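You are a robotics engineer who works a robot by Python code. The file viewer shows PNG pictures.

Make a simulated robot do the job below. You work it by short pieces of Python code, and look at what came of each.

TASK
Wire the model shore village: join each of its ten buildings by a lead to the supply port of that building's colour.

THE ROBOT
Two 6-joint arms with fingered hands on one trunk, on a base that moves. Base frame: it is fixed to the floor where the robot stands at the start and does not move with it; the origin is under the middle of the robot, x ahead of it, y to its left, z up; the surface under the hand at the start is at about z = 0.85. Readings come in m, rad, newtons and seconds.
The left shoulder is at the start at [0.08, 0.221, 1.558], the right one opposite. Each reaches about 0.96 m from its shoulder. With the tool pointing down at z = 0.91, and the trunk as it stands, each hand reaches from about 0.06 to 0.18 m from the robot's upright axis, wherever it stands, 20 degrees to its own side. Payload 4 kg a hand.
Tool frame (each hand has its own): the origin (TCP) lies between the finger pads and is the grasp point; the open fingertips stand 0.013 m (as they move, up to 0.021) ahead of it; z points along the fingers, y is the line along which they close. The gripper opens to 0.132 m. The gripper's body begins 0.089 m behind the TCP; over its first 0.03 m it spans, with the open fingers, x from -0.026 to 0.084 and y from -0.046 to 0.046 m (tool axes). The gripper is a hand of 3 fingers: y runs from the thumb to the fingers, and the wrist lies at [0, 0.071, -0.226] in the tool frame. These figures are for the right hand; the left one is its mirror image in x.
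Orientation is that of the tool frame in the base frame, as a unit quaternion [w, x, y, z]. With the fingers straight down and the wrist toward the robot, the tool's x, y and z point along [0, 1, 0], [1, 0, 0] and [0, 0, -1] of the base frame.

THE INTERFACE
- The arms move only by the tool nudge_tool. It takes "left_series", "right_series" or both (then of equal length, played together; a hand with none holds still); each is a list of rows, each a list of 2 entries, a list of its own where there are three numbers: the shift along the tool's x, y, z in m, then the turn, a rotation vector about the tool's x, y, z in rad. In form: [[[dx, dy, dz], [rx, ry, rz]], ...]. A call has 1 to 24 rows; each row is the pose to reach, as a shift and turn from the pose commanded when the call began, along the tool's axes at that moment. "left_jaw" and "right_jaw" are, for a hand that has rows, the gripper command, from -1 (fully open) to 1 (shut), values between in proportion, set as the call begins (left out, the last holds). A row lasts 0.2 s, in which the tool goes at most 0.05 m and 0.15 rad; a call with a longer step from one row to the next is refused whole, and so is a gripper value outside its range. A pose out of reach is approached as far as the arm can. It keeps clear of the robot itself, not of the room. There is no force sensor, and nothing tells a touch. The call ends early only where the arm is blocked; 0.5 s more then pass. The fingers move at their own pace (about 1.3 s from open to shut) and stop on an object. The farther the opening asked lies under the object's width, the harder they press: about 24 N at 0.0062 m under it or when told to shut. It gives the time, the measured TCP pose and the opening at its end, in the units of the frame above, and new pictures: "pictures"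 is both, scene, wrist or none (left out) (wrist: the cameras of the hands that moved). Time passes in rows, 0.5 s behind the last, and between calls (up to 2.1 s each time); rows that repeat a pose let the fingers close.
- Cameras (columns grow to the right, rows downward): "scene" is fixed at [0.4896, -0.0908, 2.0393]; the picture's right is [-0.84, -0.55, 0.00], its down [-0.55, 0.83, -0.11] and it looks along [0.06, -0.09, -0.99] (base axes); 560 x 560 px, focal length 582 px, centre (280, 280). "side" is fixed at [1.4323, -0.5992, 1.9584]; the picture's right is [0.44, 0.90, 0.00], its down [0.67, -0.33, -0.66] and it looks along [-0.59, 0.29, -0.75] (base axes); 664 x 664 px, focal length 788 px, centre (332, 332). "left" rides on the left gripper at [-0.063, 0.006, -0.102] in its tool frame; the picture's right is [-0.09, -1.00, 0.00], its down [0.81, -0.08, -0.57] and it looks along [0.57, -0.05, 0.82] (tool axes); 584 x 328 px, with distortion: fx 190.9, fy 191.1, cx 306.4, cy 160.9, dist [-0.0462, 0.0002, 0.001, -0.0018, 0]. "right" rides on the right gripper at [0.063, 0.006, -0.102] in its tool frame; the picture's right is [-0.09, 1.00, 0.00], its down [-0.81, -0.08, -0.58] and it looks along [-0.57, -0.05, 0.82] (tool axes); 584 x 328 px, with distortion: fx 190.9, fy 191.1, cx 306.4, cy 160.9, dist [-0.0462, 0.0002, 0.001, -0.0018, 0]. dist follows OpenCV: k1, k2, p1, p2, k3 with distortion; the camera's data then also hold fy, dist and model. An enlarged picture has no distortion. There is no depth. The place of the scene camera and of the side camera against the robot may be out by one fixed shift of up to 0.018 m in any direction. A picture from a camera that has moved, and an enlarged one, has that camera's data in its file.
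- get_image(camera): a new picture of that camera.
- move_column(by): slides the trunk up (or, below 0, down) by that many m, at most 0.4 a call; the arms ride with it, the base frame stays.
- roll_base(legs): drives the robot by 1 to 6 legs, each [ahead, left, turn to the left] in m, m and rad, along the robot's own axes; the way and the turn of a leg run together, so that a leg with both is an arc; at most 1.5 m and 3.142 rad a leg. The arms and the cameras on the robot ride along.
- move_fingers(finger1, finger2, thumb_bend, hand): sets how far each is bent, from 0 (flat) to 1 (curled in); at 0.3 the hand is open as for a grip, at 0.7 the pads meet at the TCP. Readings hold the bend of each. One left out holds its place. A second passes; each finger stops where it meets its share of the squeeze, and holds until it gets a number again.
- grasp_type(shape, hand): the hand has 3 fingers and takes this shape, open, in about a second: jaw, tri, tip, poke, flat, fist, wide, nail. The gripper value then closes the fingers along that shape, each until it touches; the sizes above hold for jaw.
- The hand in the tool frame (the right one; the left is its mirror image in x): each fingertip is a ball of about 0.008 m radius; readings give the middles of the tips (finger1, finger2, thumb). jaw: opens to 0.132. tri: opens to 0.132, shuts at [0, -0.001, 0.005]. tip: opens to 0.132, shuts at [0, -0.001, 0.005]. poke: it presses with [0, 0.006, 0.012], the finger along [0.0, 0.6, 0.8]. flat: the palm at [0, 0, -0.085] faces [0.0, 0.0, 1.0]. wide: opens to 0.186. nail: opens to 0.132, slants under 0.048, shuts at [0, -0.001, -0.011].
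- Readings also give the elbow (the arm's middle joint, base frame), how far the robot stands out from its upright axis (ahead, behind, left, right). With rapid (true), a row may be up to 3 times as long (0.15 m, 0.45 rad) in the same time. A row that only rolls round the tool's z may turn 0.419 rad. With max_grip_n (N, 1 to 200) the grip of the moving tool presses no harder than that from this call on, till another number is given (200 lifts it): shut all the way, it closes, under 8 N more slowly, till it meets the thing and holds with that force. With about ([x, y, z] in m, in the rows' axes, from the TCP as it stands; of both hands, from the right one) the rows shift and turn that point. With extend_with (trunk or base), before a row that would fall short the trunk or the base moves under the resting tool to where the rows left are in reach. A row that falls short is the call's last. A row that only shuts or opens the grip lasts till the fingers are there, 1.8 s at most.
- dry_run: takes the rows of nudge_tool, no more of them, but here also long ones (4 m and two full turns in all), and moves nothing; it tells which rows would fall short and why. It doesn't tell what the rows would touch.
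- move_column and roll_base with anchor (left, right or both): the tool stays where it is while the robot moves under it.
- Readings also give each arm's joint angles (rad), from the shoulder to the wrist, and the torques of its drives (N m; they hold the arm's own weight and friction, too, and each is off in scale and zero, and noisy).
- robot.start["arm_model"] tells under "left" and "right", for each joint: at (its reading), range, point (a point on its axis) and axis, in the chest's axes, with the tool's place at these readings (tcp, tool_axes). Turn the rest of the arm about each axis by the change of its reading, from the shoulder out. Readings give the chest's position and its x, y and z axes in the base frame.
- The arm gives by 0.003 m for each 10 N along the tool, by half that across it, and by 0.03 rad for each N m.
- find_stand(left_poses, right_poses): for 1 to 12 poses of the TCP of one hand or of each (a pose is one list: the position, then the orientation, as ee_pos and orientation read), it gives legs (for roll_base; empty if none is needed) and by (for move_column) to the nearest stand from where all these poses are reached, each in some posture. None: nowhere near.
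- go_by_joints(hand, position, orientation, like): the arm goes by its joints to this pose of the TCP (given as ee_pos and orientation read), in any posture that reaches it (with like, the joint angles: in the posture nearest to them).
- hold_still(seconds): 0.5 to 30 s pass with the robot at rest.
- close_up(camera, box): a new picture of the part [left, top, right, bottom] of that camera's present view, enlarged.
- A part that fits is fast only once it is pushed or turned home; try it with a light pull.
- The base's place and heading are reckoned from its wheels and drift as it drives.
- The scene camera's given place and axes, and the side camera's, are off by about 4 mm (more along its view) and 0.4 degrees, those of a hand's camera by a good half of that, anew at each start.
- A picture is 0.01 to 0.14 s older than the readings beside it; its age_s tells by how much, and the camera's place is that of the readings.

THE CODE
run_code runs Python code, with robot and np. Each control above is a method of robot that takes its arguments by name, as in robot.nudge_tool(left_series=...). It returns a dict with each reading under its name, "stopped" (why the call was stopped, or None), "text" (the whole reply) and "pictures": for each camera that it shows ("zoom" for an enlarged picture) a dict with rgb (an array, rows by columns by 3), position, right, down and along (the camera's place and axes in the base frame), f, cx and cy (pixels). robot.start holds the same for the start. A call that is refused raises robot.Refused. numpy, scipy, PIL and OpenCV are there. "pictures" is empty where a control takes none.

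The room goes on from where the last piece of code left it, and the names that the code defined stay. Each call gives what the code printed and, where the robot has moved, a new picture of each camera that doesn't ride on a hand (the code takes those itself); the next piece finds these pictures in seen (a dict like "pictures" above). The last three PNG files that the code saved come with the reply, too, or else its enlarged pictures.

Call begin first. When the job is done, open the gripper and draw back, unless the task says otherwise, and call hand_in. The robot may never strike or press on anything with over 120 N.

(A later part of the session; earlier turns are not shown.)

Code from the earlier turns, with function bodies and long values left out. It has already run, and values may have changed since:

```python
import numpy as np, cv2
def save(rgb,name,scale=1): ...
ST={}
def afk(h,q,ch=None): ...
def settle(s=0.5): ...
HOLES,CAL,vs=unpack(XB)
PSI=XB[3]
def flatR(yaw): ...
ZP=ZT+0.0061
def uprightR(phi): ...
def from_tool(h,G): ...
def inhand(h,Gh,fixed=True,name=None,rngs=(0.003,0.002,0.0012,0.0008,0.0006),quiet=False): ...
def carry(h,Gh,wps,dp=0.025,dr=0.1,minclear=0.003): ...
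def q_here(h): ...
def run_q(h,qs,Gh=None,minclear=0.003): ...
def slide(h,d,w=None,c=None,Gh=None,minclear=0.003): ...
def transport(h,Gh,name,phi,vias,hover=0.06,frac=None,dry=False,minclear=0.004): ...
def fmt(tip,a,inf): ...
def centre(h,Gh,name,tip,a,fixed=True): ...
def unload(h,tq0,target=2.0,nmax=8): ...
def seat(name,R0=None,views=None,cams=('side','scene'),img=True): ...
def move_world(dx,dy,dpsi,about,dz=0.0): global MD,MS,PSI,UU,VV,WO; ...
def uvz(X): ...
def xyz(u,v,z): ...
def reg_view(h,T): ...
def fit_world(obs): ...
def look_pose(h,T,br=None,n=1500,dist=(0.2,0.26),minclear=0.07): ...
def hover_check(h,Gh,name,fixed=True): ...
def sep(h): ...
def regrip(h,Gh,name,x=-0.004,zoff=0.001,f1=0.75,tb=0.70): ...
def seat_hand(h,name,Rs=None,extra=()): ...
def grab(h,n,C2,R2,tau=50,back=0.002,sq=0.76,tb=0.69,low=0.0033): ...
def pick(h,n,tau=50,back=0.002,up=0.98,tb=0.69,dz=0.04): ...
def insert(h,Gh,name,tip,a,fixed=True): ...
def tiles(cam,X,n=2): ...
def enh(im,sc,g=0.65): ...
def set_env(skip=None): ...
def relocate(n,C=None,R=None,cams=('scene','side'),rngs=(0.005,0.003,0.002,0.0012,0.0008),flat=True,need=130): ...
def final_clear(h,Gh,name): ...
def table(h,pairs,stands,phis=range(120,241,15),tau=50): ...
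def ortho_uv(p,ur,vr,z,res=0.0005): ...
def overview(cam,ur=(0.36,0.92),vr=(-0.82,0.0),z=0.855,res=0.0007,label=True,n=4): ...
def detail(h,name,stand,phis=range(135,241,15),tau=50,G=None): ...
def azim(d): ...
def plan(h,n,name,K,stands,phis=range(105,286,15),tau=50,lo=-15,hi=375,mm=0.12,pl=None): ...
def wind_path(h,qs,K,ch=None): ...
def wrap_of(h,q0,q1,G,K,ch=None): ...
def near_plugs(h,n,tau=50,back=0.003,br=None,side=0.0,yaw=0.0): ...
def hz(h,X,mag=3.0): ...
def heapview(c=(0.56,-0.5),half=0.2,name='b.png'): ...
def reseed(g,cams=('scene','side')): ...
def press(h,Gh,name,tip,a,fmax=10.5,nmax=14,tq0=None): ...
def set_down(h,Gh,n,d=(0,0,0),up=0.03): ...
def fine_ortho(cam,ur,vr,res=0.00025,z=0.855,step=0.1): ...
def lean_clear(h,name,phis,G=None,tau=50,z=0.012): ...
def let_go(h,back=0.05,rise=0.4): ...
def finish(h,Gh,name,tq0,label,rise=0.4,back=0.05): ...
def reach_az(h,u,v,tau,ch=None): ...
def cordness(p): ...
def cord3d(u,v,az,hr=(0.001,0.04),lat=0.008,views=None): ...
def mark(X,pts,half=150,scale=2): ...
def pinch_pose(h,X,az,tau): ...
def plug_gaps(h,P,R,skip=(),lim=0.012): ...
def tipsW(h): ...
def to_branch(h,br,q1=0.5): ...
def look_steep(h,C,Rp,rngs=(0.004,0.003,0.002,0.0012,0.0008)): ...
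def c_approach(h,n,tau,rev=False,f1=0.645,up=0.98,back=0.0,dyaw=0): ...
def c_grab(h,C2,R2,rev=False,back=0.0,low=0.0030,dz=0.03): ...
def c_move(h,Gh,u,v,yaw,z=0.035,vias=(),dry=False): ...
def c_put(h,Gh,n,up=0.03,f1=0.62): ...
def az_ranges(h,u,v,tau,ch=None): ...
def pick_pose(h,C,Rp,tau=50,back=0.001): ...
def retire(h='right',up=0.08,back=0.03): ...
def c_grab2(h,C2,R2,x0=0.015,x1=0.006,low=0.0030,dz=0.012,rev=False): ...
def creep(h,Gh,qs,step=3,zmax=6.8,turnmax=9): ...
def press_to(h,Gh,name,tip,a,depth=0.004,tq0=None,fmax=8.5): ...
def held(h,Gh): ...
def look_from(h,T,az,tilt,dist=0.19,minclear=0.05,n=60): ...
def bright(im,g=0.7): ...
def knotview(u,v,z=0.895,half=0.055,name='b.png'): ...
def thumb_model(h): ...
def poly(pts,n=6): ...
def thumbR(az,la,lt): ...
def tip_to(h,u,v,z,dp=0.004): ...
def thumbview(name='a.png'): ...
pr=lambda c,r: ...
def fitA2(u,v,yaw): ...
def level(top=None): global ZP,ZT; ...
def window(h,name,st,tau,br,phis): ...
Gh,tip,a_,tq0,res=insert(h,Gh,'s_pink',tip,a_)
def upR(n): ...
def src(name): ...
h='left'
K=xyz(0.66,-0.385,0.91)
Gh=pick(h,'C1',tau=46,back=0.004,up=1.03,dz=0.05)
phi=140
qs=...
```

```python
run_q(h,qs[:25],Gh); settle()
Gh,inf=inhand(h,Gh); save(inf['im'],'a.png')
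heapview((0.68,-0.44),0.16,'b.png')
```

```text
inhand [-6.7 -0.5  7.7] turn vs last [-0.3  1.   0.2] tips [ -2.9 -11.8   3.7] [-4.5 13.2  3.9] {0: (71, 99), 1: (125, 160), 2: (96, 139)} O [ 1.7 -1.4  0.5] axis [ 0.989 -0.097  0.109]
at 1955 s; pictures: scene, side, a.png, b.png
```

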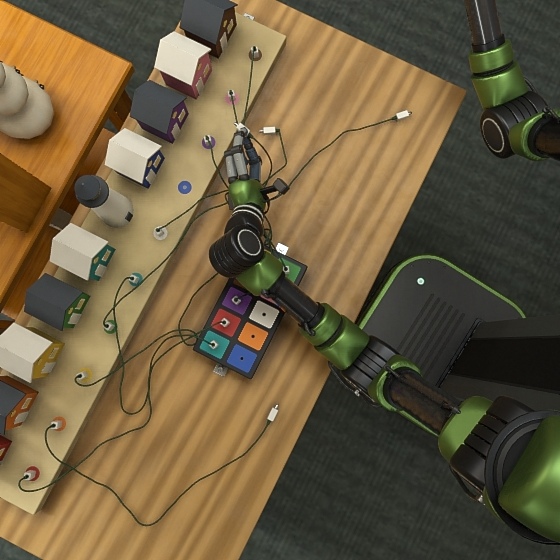

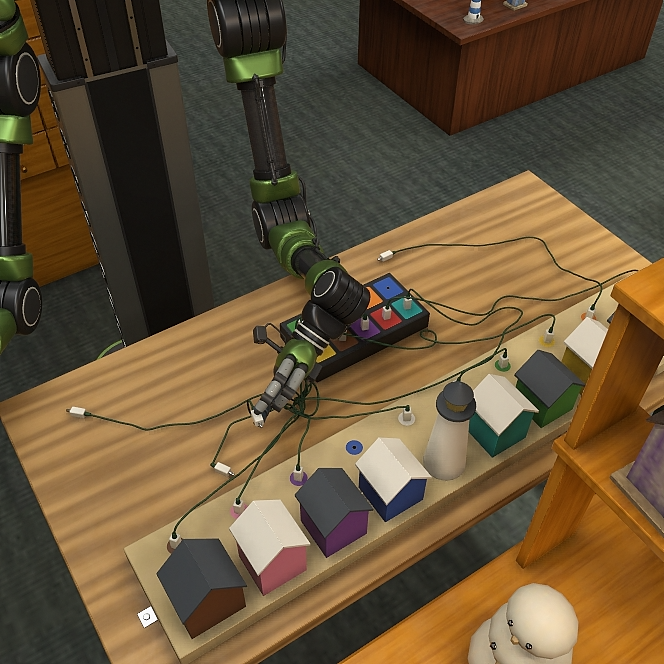

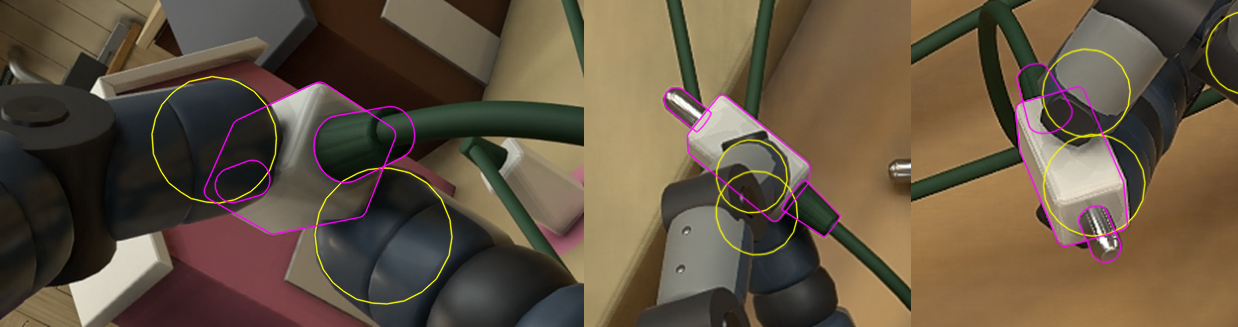

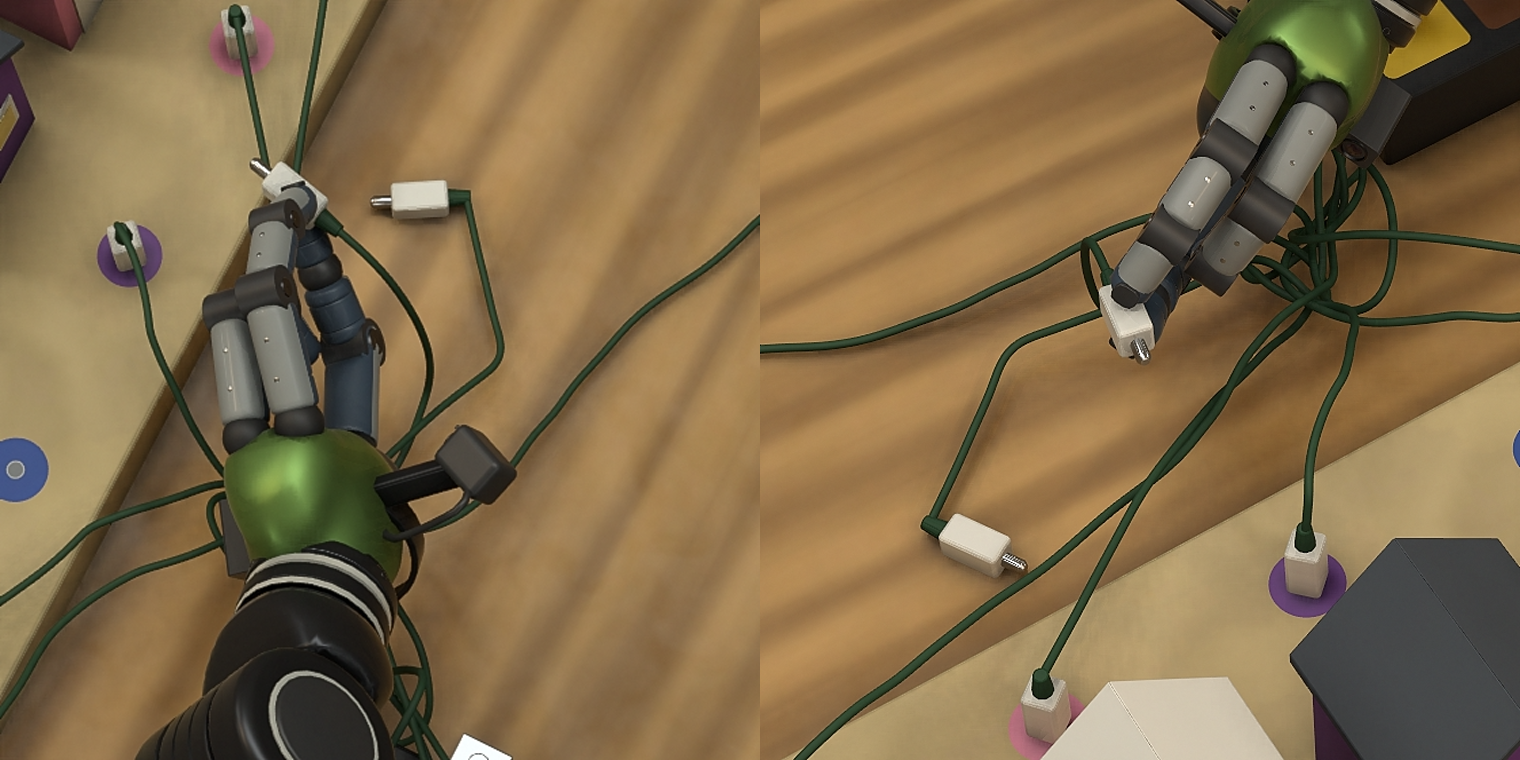

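```python
run_q(h,qs[25:40],Gh); settle()
Gh,inf=inhand(h,Gh); save(inf['im'],'a.png')
heapview((0.72,-0.40),0.14,'b.png')
```

```text
inhand [-6.2 -0.7  9.5] turn vs last [-0.5  1.5 -0.5] tips [ -4.5 -12.4   4.5] [-6.2 12.5  4.8] {0: (71, 83), 1: (69, 99), 2: (149, 171)} O [-0.7 -0.6 -0.2] axis [ 0.527  0.117 -0.842]
at 1961 s; pictures: scene, side, a.png, b.png
```

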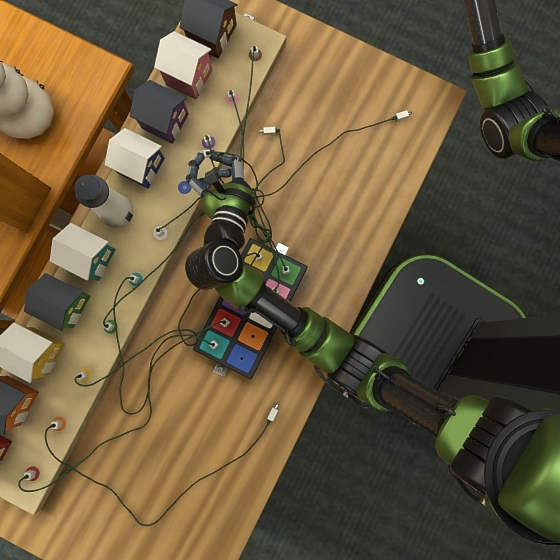

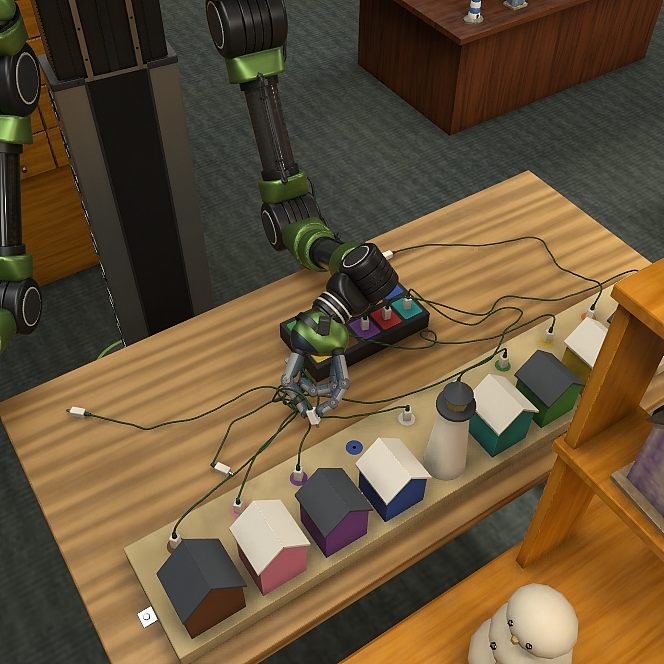

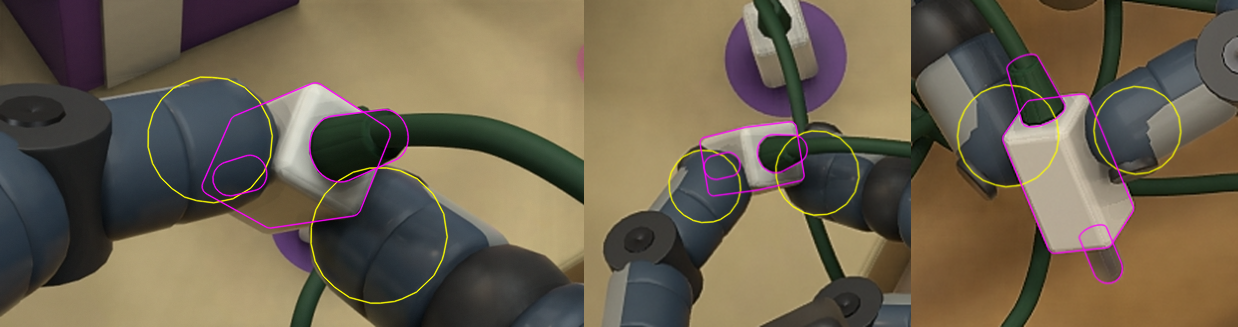

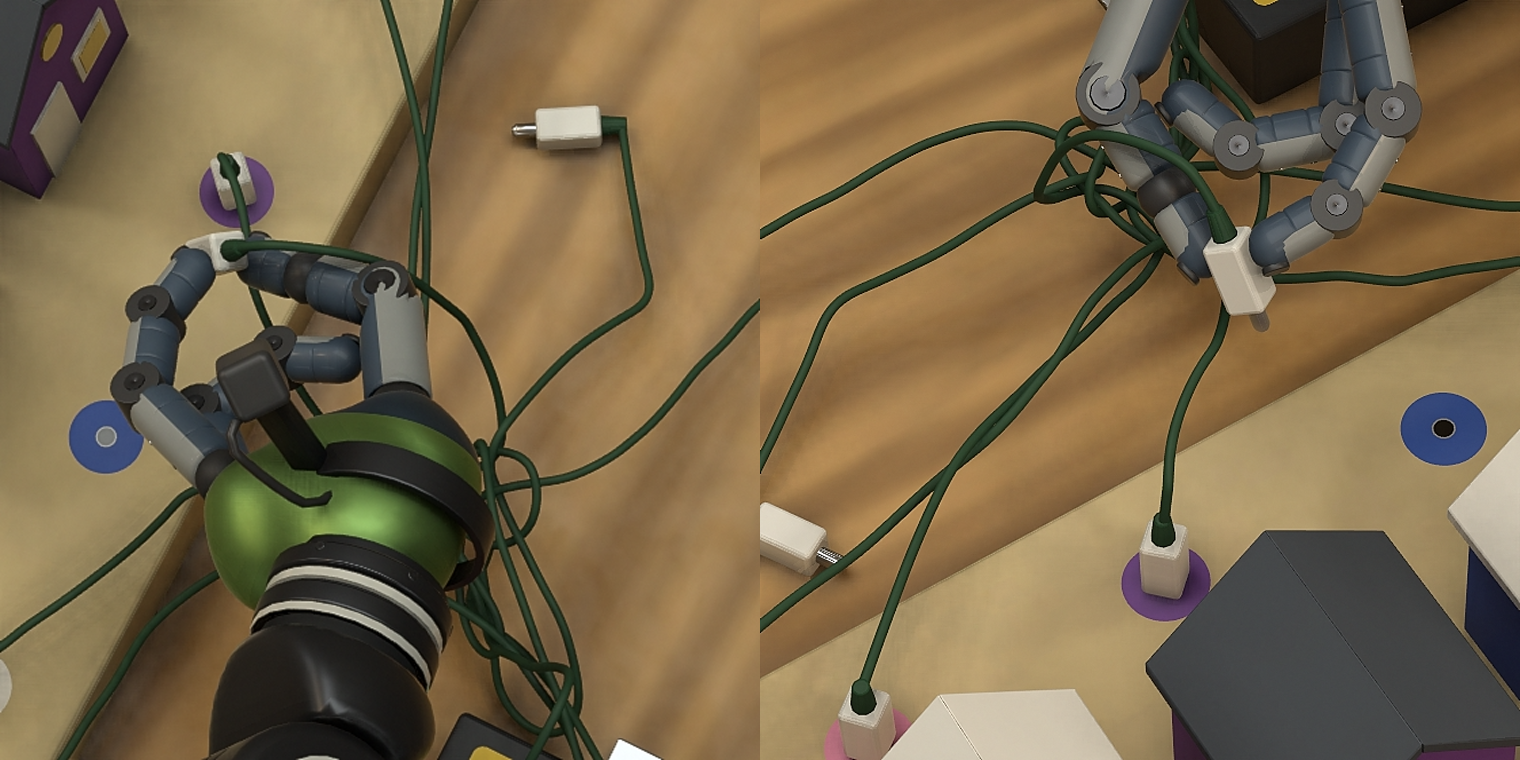

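```python
r_=creep(h,Gh,qs[40:],step=3)
print(type(r_), len(r_) if hasattr(r_,'__len__') else '')
heapview((0.73,-0.37),0.14,'b.png')
```

```text
inhand [-6.2 -0.8  9.3] turn vs last [-0.3  0.6  1. ] tips [ -4.6 -12.4   4.4] [-5.9 12.5  4.8] {0: (71, 76)} O [0. 0. 0.] axis [ 0.3    0.023 -0.954]
    at [ 0.776 -0.376  0.975] 0.025
inhand [-5.9 -1.   9.7] turn vs last [ 1.5 -0.2  0.9] tips [ -5.1 -12.6   4.7] [-6.  12.4  4.5] {0: (73, 77)} O [0. 0. 0.] axis [ 0.087 -0.046 -0.995]
    at [ 0.784 -0.353  0.964] 0.025
inhand [-5.9 -1.   9.7] turn vs last [-0.  -0.1 -0.1] tips [ -5.1 -12.6   4.8] [-6.1 12.4  4.6] {0: (72, 75)} O [0. 0. 0.] axis [ 0.029 -0.049 -0.998]
    at [ 0.801 -0.331  0.94 ] 0.025
<class 'tuple'> 2
at 1968 s; pictures: scene, side, a.png, b.png
```

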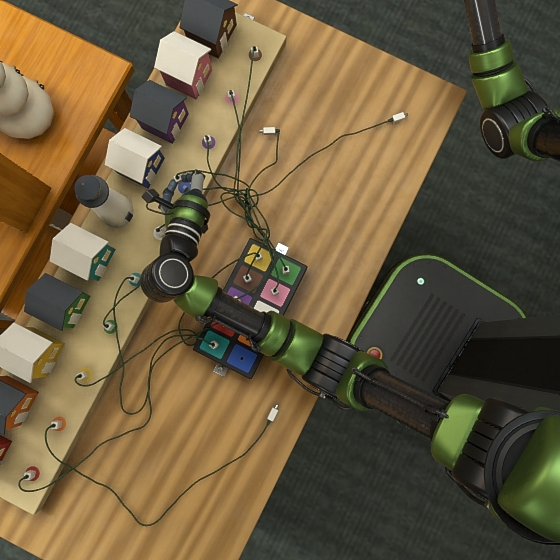

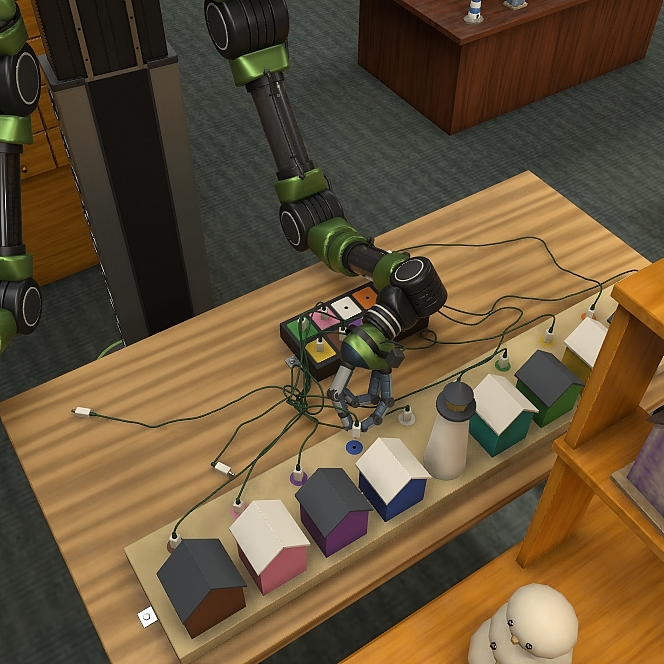

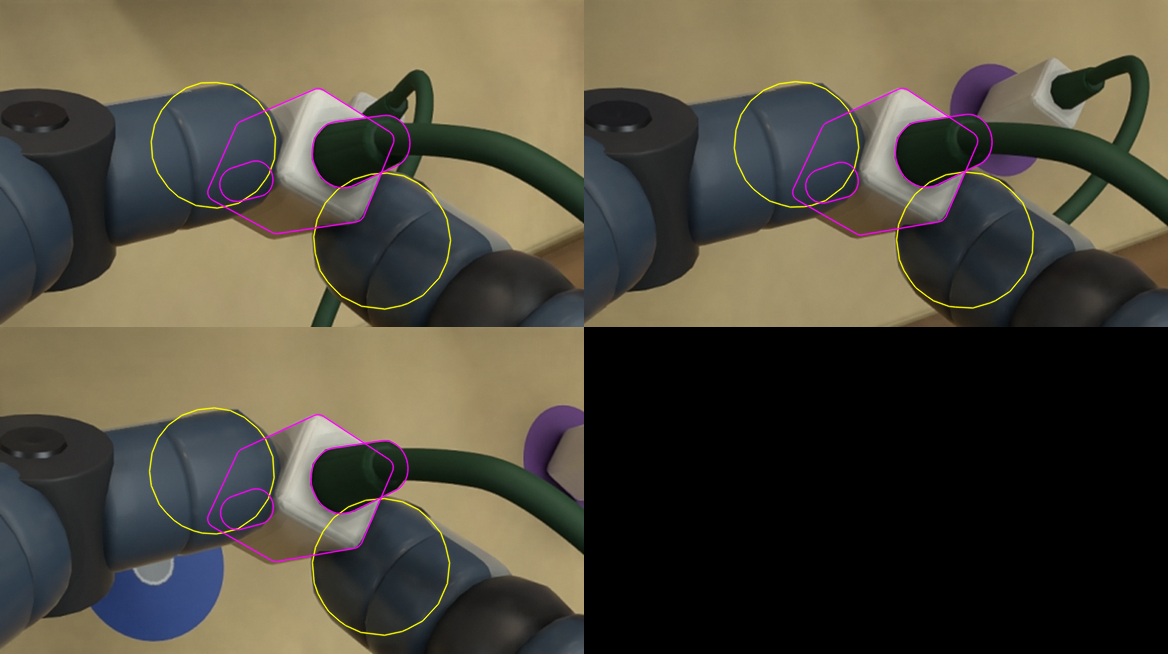

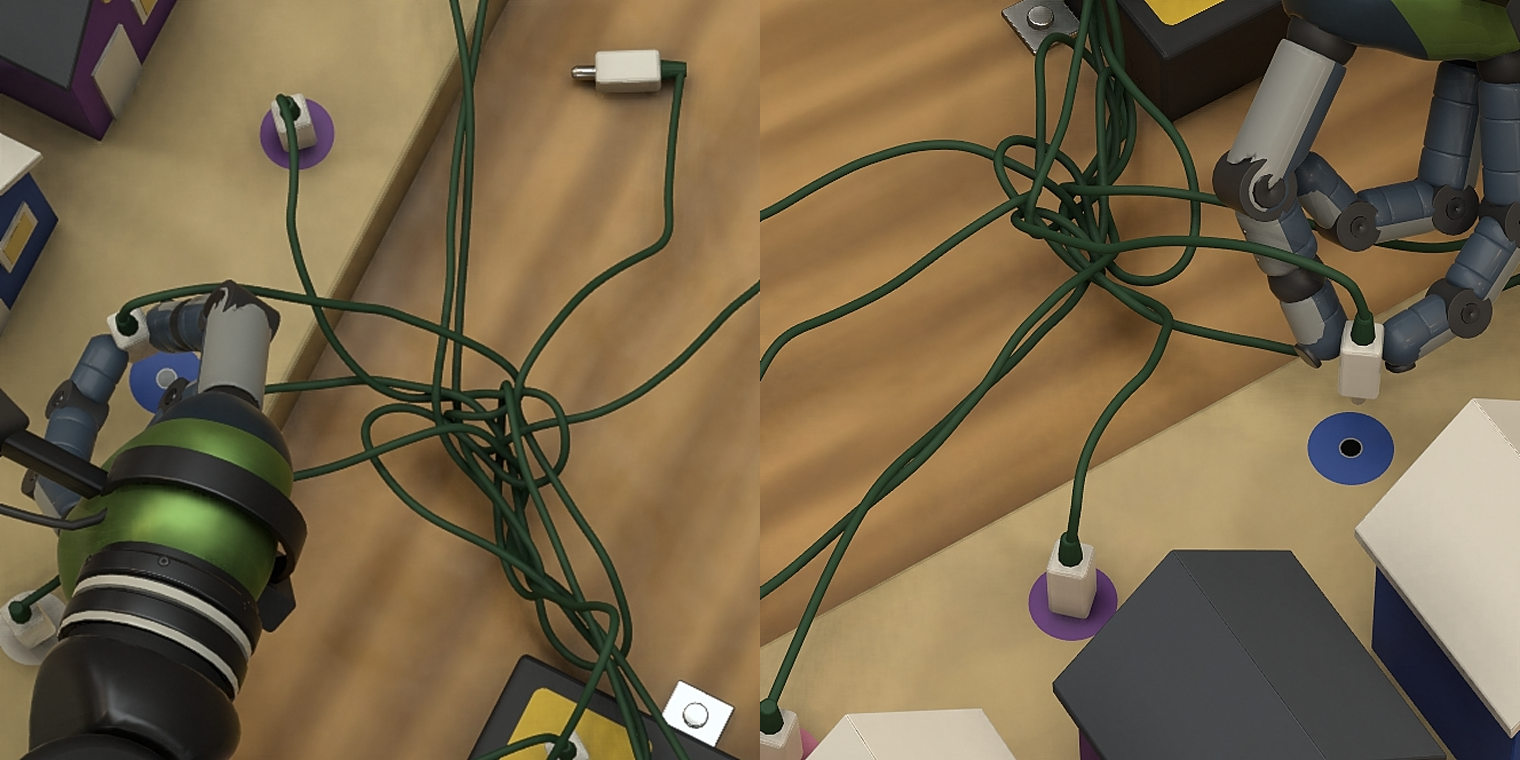

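```python
Gh=r_[0]; name='s_blue'
T=HOLES[name]+[0,0,0.034]
carry(h,Gh,[(T,uprightR(np.radians(phi)+PSI))],dp=0.012); settle()
Gh,tip,a_=hover_check(h,Gh,name); print(np.round(tip*1000,1),np.round(a_,3))
print(final_clear(h,Gh,name))
```

```text
Traceback (most recent call last):
  File "code288", line 3, in <module>
    carry(h,Gh,[(T,uprightR(np.radians(phi)+PSI))],dp=0.012); settle()
    ~~~~~^^^^^^^^^^^^^^^^^^^^^^^^^^^^^^^^^^^^^^^^^^^^^^^^^^^
ValueError: matmul: Input operand 1 does not have enough dimensions (has 0, gufunc core with signature (n?,k),(k,m?)->(n?,m?) requires 1)
at 1968 s; pictures: none, as the robot has not moved
```

```python
print([type(x) for x in r_])
Gh=[x for x in r_ if isinstance(x,(tuple,list))][0]; print(np.round(Gh[0]*1000,1))
T=HOLES[name]+[0,0,0.034]
carry(h,Gh,[(T,uprightR(np.radians(phi)+PSI))],dp=0.012); settle()
Gh,tip,a_=hover_check(h,Gh,name); print(np.round(tip*1000,1),np.round(a_,3))
print(final_clear(h,Gh,name))
```

```text
[<class 'numpy.ndarray'>, <class 'numpy.ndarray'>]
Traceback (most recent call last):
  File "code289", line 2, in <module>
    Gh=[x for x in r_ if isinstance(x,(tuple,list))][0]; print(np.round(Gh[0]*1000,1))
       ~~~~~~~~~~~~~~~~~~~~~~~~~~~~~~~~~~~~~~~~~~~~~^^^
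IndexError: list index out of range
at 1968 s; pictures: none, as the robot has not moved
```

```python
Gh=r_; print(np.round(Gh[0]*1000,1))
T=HOLES[name]+[0,0,0.034]
carry(h,Gh,[(T,uprightR(np.radians(phi)+PSI))],dp=0.012); settle()
Gh,tip,a_=hover_check(h,Gh,name); print(np.round(tip*1000,1),np.round(a_,3))
print(final_clear(h,Gh,name))
```

```text
[-5.9 -1.   9.7]
inhand [-6.  -0.7  9.4] turn vs last [ 2.1 -0.7 -0.5] tips [ -4.7 -12.2   5. ] [-5.9 12.7  3.9] {0: (74, 95), 1: (74, 92), 2: (105, 140)} O [ 0.4 -0.2  1. ] axis [-0.011  0.017 -1.   ]
pin tip mm [-0.51 -0.92 10.95] tilt deg [1.  0.6] reg [ 0.5 -0.5  0.7  0.6 -0.2  1.6] {'s_blue': 46, 's_white': 46, 's_purple': 56, 's_pink': 45} sd [0.11 0.06 0.09]
[-0.5 -0.9 11. ] [-0.011  0.017 -1.   ]
final clearance {'board': (0.004, 6), 's_white': (0.0205, 7)} marg 0.52
0.0205
at 1972 s; pictures: scene, side, a.png
```

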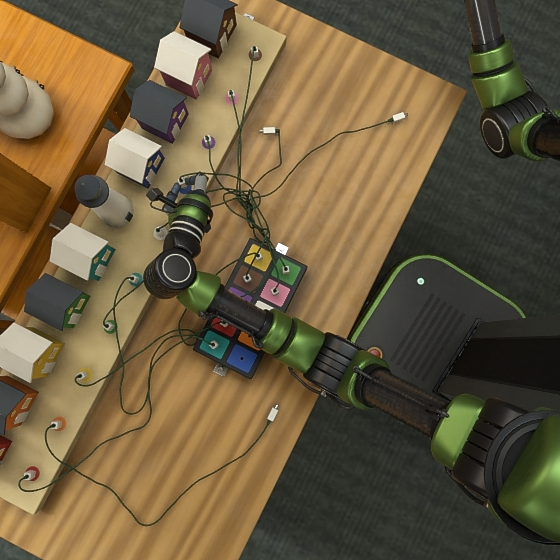

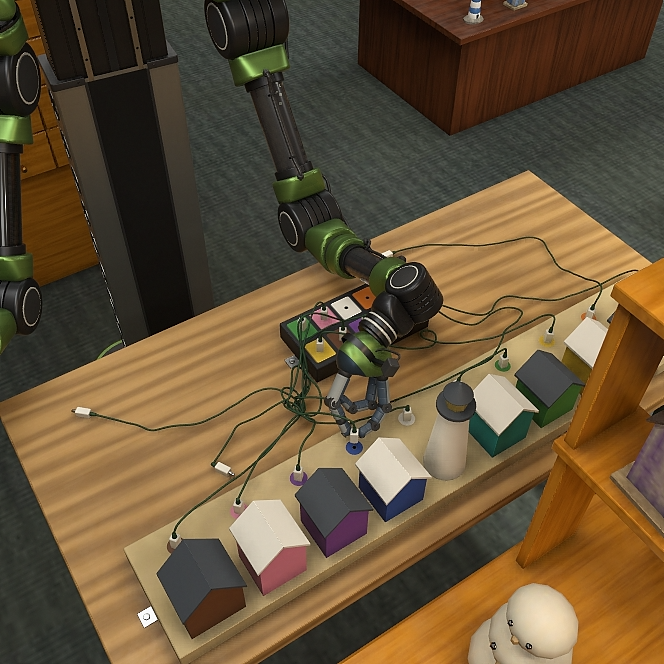

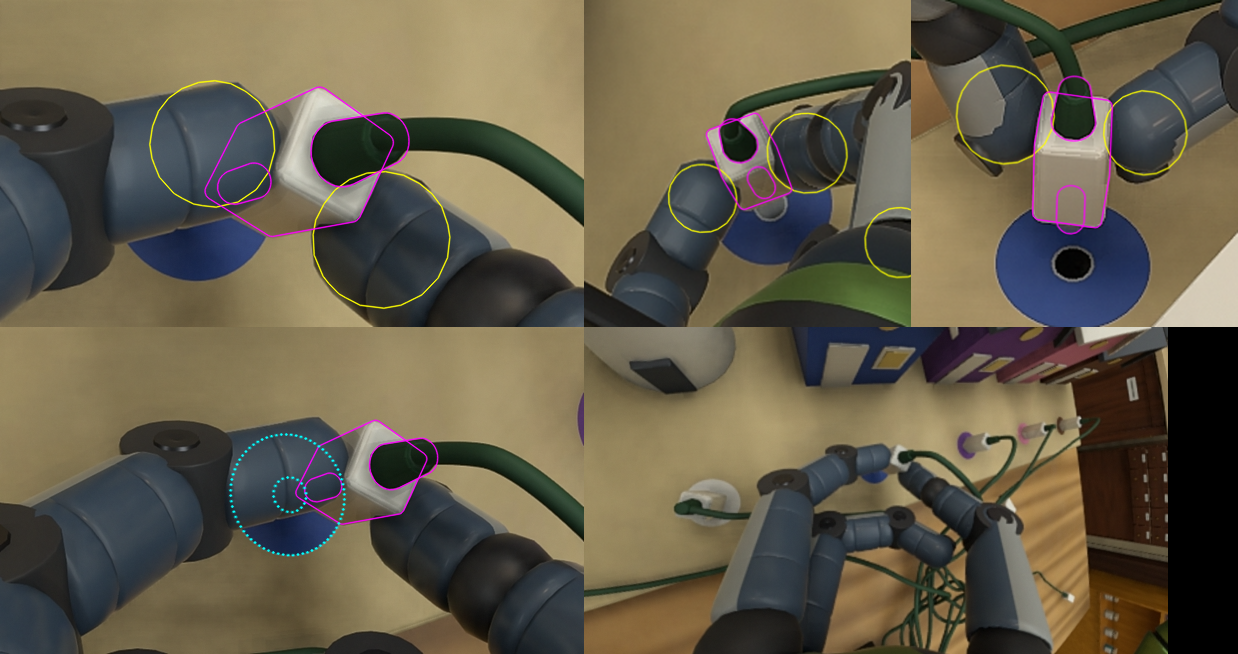

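```python
Gh,tip,a_,tq0,res=insert(h,Gh,name,tip,a_); print(res)
s_=seat(name,from_tool(h,Gh)[1])
```

```text
8mm tip [ 0.26 -0.43  8.46] tilt [-0.2 -0.1] reg 203 fit 246 f [ -4.5 -12.1   4.9] th [-5.6 12.9  3.6]
  2mm tip [-0.39  0.31  2.28] tilt [-0.7  0.3] reg 188 fit 82 f [ -4.2 -12.1   4.4] th [-5.4 12.8  3.8]
   0 F [1.3 0.3 0.2] tip [-0.2   0.11 -0.65] tilt [0.1 0.6] reg 171 fit 78 f [ -4.4 -12.2   4.6] th [-5.8 12.7  3.9] 0.025
   1 F [-0.2 -0.2  1.8] tip [-0.26  0.4  -1.77] tilt [-0.7  0.2] reg 175 fit 86 f [ -3.9 -12.2   4.3] th [-5.1 12.7  3.8] 0.025
   2 F [-0.2  1.   5. ] tip [-0.21  0.23 -3.58] tilt [ 0.7 -0.2] reg 184 fit 82 f [ -3.8 -12.4   4.3] th [-5.1 12.6  3.9] 0.025
   3 F [0.1 0.6 5.9] tip [-0.31  0.29 -4.22] tilt [-0.2  0.3] reg 178 fit 83 f [ -5.1 -12.    4.6] th [-4.7 12.6  3.7] 0.0245
   4 F [-0.3  0.2  5.7] tip [-0.21  0.38 -5.66] tilt [-0.5  0.2] reg 162 fit 84 f [ -2.6 -12.    3.9] th [ 0.6 13.7  1.8] 0.0259
   5 F [1.3 0.5 8.6] tip [-0.23  0.44 -5.43] tilt [ 0.8 -0.5] reg 161 fit 80 f [ -2.1 -11.8   3.7] th [ 0.7 12.1  1.9] 0.0241
   6 F [0.5 0.1 7.6] tip [-0.09  0.84 -8.03] tilt [ 1.2 -0.3] reg 162 fit 95 f [ -1.4 -11.6   3.3] th [ 0.5 14.   1.6] 0.0257
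   7 F [ 0.8 -0.6  9.2] tip [-0.01  0.92 -8.91] tilt [0.6 0.4] reg 170 fit 92 f [ -1.3 -11.7   3.5] th [ 0.5 13.9  1.6] 0.0257
   8 F [ 0.8 -0.4 10.7] tip [-0.09  0.95 -9.13] tilt [-0.1  1. ] reg 168 fit 91 f [ -1.8 -11.2   3.9] th [ 0.6 13.7  1.7] 0.0251
   -> home
home
s_blue centre height 12.12 lowest edge 0.06 tilt 0.5 xy [-0.   0.2] {0: (110, 152), 1: (72, 131)}
at 1988 s; pictures: scene, side, a.png
```

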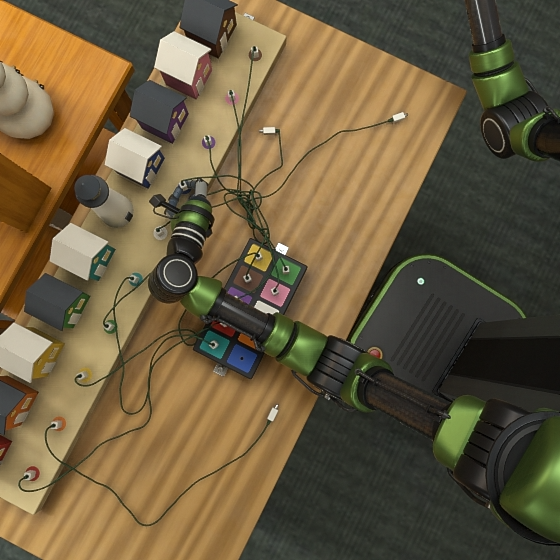

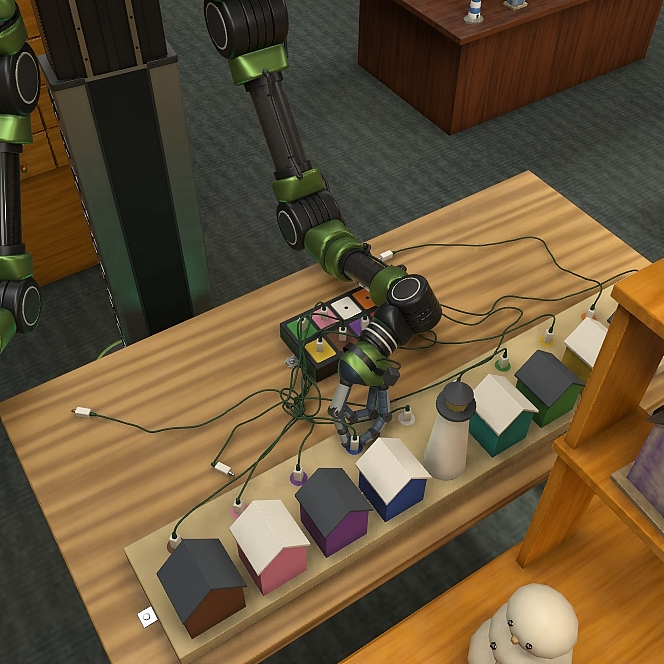

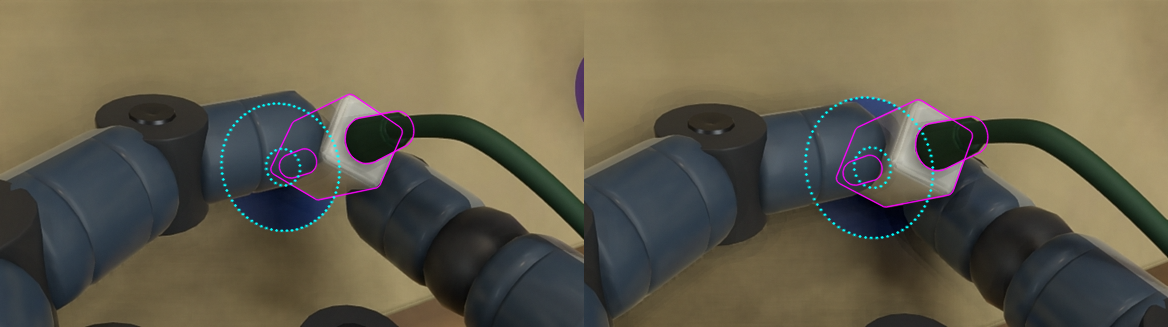

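```python
o=finish(h,Gh,name,tq0,'C1',rise=0.6)
slide(h,[0,0,0.06]); settle()
for n in ['s_blue','s_white','s_purple']: seat(n,upR(n),img=False)
heapview((0.70,-0.38),0.17,'b.png')
```

```text
unloaded [-1.  -0.7  0.7]
  pull [-1.7 -1.6 -3. ] tip [-0.27  0.88 -9.  ] tilt [-0.9  0.8] reg 165 fit 83 f [ -2.6 -12.2   4. ] th [ 0.6 13.1  1.6]
  reg [ 0.3 -0.7 -0. ] {'s_blue': 108, 's_purple': 90, 's_white': 51, 's_pink': 45}
s_blue centre height 12.59 lowest edge 0.49 tilt 0.7 xy [-0.3  0.4] {0: (106, 141)}
s_blue centre height 12.18 lowest edge 0.1 tilt 0.7 xy [-0.2  0.1] {0: (108, 146), 1: (90, 137)}
s_white centre height 12.53 lowest edge 0.32 tilt 1.7 xy [-0.1 -0.4] {0: (87, 99), 1: (51, 90)}
s_purple centre height 12.52 lowest edge 0.3 tilt 1.7 xy [-0.5  0.1] {0: (111, 148), 1: (84, 134)}
at 2001 s; pictures: scene, side, b.png
```

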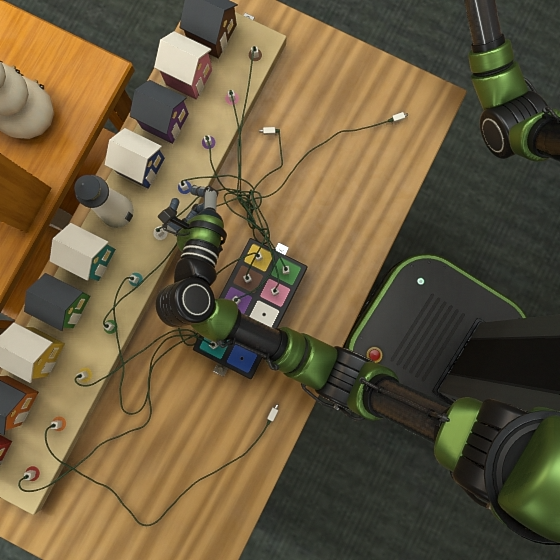

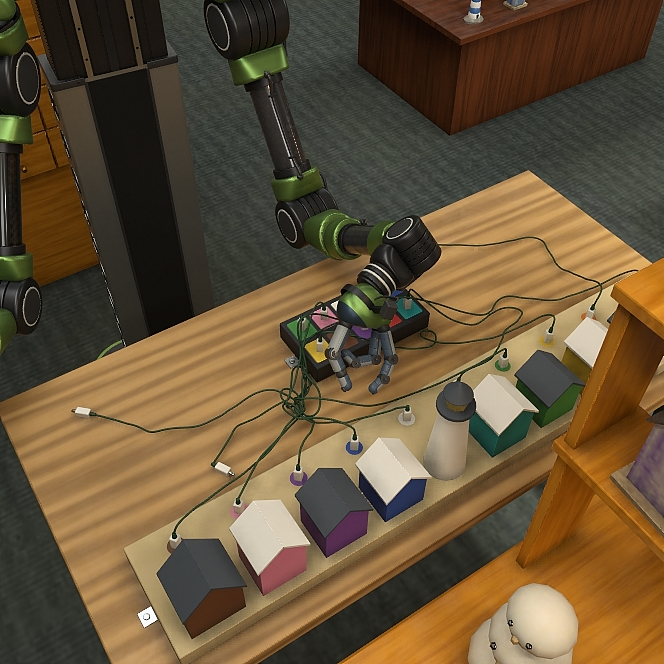

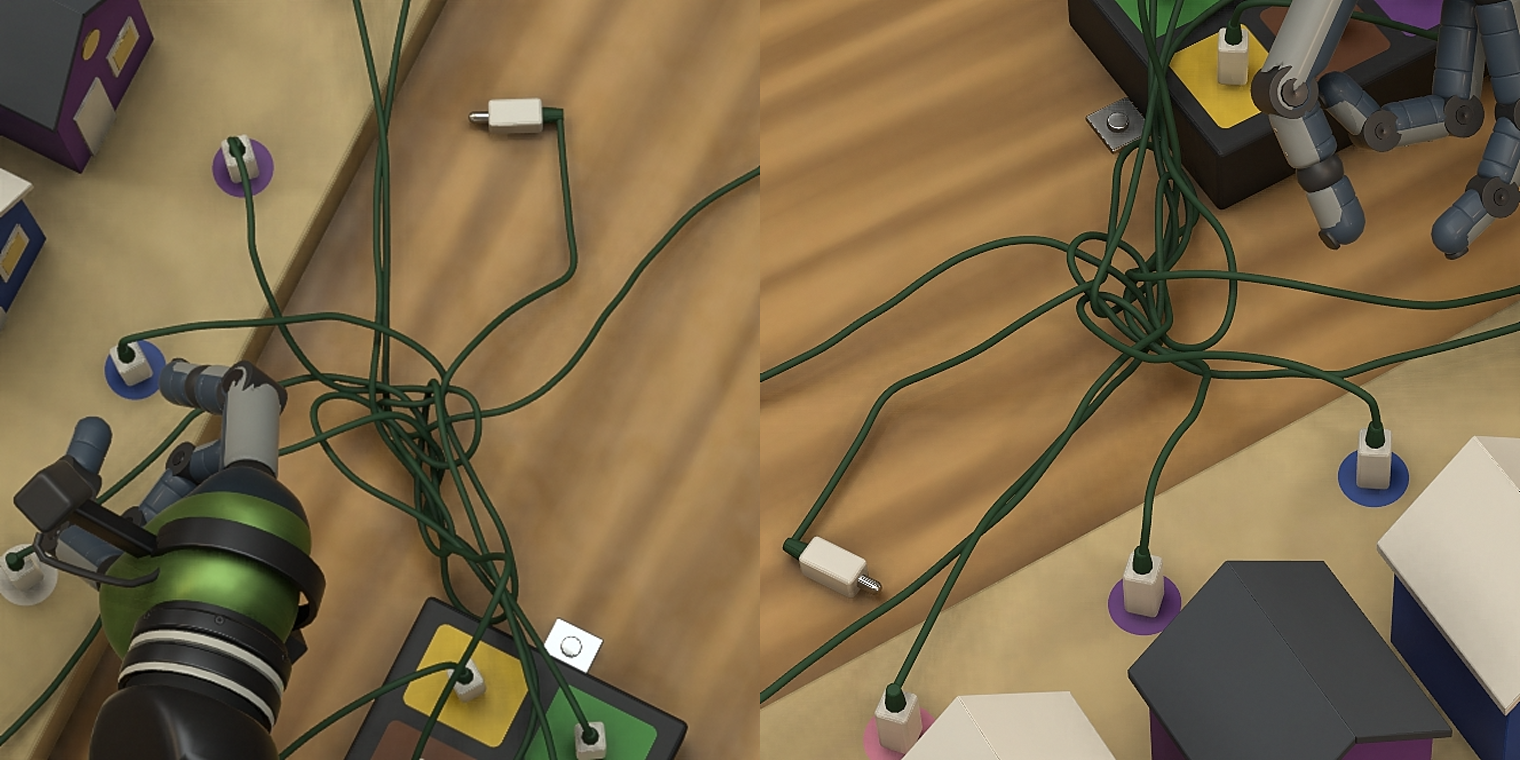

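```python
reseed({'A1':(0.703,-0.524,30)})
K=xyz(0.655,-0.37,0.905)
for hh in ['left','right']:
    for tau in [0,20,47]:
        print(hh,tau,az_ranges(hh,0.703,-0.524,tau,None))
print(ST['left_joints'] if 'left_joints' in ST else q_here('left'), q_here('right'))
stands=[(0.091,y,dz) for y in (-0.5,-0.344,-0.2,-0.05) for dz in (-0.28,-0.2)]
plan('right','A1','p_white',K,stands,phis=range(105,200,15),tau=46,lo=-400,hi=400)
for n in ['c_approach','c_grab','c_move','c_put','held','az_ranges']:
    s=src(n); print(s[1] if s else n+' none')
```

```text
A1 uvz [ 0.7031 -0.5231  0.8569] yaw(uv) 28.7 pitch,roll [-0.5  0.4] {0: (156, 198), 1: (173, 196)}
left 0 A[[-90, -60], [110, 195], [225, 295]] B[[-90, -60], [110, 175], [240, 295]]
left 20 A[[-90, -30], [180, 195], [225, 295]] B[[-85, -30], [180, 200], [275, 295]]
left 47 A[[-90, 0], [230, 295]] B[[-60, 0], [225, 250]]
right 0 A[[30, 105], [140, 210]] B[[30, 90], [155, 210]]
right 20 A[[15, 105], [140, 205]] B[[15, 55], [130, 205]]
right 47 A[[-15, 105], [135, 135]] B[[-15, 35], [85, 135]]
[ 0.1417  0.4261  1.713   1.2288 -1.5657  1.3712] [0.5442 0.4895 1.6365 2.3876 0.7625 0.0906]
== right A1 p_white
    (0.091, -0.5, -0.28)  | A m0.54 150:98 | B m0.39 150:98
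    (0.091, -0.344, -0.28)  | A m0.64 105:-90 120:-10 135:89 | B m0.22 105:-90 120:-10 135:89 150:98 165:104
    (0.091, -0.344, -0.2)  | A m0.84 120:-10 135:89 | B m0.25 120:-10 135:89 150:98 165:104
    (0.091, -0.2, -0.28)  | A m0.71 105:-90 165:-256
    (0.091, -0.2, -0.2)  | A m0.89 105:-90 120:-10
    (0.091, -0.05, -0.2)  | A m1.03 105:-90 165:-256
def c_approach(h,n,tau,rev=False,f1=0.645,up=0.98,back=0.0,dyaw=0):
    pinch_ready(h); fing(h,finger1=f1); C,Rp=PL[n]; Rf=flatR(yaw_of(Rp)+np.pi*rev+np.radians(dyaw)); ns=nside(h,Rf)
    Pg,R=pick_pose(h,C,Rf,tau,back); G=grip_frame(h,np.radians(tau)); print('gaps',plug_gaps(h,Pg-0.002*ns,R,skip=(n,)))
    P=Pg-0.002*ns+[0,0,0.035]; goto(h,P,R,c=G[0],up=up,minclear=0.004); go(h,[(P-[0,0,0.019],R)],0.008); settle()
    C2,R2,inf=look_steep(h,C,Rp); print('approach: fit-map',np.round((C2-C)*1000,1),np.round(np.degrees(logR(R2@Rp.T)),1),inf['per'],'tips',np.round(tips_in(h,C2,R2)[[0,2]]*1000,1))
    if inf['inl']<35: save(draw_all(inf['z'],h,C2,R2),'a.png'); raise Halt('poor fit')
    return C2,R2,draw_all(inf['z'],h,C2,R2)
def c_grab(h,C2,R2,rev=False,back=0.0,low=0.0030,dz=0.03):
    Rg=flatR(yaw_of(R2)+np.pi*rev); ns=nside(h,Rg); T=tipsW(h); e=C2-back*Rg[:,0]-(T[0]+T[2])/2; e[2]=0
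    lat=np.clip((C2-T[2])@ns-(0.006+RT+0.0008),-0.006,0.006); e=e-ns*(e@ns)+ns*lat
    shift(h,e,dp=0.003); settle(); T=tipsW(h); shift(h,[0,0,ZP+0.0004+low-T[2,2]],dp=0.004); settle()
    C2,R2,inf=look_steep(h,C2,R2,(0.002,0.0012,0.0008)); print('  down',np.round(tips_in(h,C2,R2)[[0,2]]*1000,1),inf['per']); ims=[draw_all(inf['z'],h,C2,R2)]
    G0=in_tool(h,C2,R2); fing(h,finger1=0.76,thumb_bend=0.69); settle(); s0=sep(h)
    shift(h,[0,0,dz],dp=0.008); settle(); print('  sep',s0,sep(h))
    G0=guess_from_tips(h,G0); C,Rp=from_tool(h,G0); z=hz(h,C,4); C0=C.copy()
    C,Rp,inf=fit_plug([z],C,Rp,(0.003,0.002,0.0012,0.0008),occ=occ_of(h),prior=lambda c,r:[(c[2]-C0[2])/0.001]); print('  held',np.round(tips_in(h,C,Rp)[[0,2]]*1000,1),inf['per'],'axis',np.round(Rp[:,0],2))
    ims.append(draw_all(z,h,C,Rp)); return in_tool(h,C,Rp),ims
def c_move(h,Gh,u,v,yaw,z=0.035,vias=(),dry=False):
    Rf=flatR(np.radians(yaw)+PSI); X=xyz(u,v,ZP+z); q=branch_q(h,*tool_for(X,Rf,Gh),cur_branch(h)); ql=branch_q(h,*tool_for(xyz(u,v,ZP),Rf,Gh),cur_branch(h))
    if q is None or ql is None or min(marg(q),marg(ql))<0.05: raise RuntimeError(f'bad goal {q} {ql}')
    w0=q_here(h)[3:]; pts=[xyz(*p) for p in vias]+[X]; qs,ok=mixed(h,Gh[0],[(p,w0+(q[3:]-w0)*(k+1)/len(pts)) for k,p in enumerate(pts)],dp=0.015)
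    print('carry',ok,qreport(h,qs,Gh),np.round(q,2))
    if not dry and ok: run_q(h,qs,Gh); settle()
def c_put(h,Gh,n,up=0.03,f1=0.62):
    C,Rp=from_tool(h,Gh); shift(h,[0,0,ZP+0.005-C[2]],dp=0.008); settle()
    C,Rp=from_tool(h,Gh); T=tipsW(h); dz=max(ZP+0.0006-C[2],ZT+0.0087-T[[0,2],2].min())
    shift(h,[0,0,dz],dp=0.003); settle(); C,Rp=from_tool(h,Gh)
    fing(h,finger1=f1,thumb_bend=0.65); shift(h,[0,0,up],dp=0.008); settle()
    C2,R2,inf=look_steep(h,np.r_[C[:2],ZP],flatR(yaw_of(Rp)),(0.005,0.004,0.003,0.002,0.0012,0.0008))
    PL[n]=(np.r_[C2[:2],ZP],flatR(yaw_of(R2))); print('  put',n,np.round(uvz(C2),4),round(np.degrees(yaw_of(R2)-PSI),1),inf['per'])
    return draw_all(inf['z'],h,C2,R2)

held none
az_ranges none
at 2001 s; pictures: 4701_zoom.png, 4702_zoom.png, 4703_zoom.png
```

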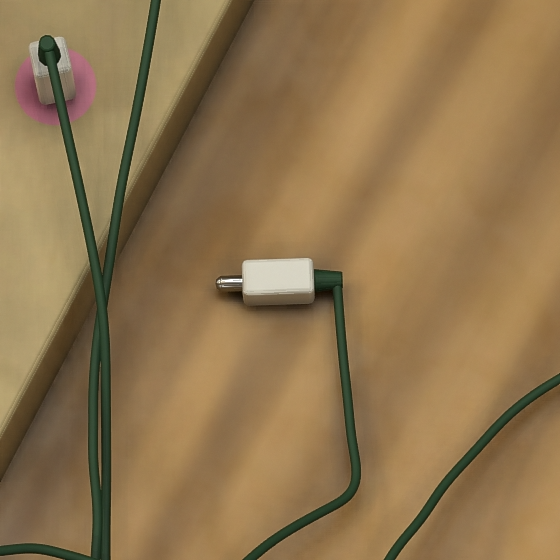

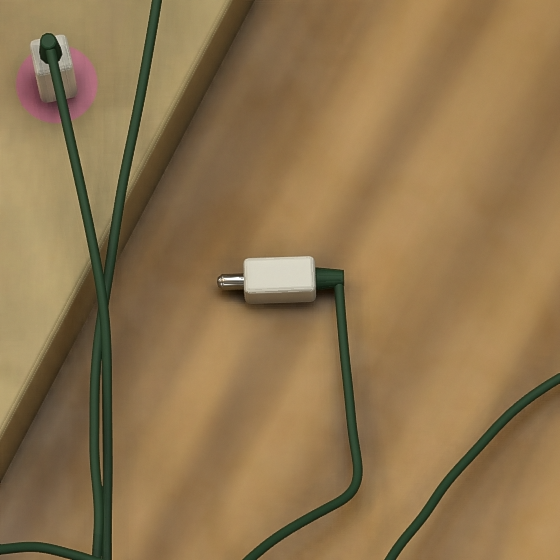

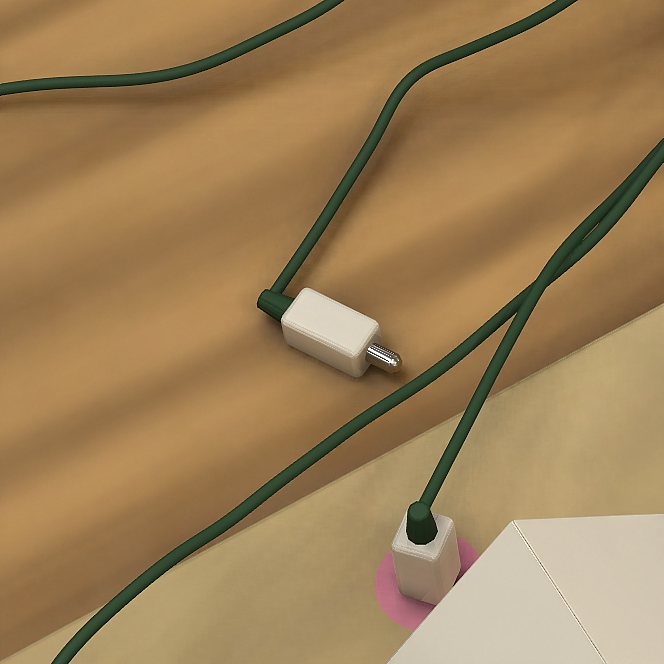

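```python
h='left'
for tau in [0,8,14]:
    print(tau,az_ranges(h,0.703,-0.523,tau,None),'|',az_ranges(h,0.66,-0.65,tau,None))
print(az_ranges(h,0.66,-0.64,46,None))
for yaw in (270,285,300):
    pl=(xyz(0.66,-0.64,ZP),flatR(np.radians(yaw)+PSI))
    plan(h,'A1','p_white',K,[(0.091,-0.344,-0.28),(0.091,-0.344,-0.21)],phis=range(110,186,10),tau=46,lo=-400,hi=400,pl=pl)
print(src('goto')[1])
```

```text
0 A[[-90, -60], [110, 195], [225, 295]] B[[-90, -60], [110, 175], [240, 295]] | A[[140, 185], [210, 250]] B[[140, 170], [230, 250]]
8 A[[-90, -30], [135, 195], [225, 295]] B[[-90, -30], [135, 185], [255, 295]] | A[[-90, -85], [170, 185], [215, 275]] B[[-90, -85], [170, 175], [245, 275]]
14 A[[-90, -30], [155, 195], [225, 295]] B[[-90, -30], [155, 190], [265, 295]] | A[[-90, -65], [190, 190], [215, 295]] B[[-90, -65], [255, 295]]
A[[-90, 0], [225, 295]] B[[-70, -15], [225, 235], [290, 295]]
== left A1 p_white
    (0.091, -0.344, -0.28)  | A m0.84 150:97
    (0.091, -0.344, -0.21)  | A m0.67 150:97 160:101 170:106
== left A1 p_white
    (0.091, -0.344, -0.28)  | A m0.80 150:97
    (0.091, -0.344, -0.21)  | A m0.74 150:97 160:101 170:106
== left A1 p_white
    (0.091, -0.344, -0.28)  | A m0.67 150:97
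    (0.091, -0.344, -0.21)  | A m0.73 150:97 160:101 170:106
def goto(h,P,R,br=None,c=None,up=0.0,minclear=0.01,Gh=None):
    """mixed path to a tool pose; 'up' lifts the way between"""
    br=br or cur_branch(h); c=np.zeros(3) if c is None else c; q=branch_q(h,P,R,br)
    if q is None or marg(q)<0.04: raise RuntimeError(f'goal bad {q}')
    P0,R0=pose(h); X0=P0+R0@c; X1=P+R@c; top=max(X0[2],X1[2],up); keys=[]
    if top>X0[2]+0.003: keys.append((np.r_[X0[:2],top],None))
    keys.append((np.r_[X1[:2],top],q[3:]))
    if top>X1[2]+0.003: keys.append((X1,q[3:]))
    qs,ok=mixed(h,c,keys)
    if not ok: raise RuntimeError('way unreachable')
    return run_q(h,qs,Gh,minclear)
at 2001 s; pictures: none, as the robot has not moved
```

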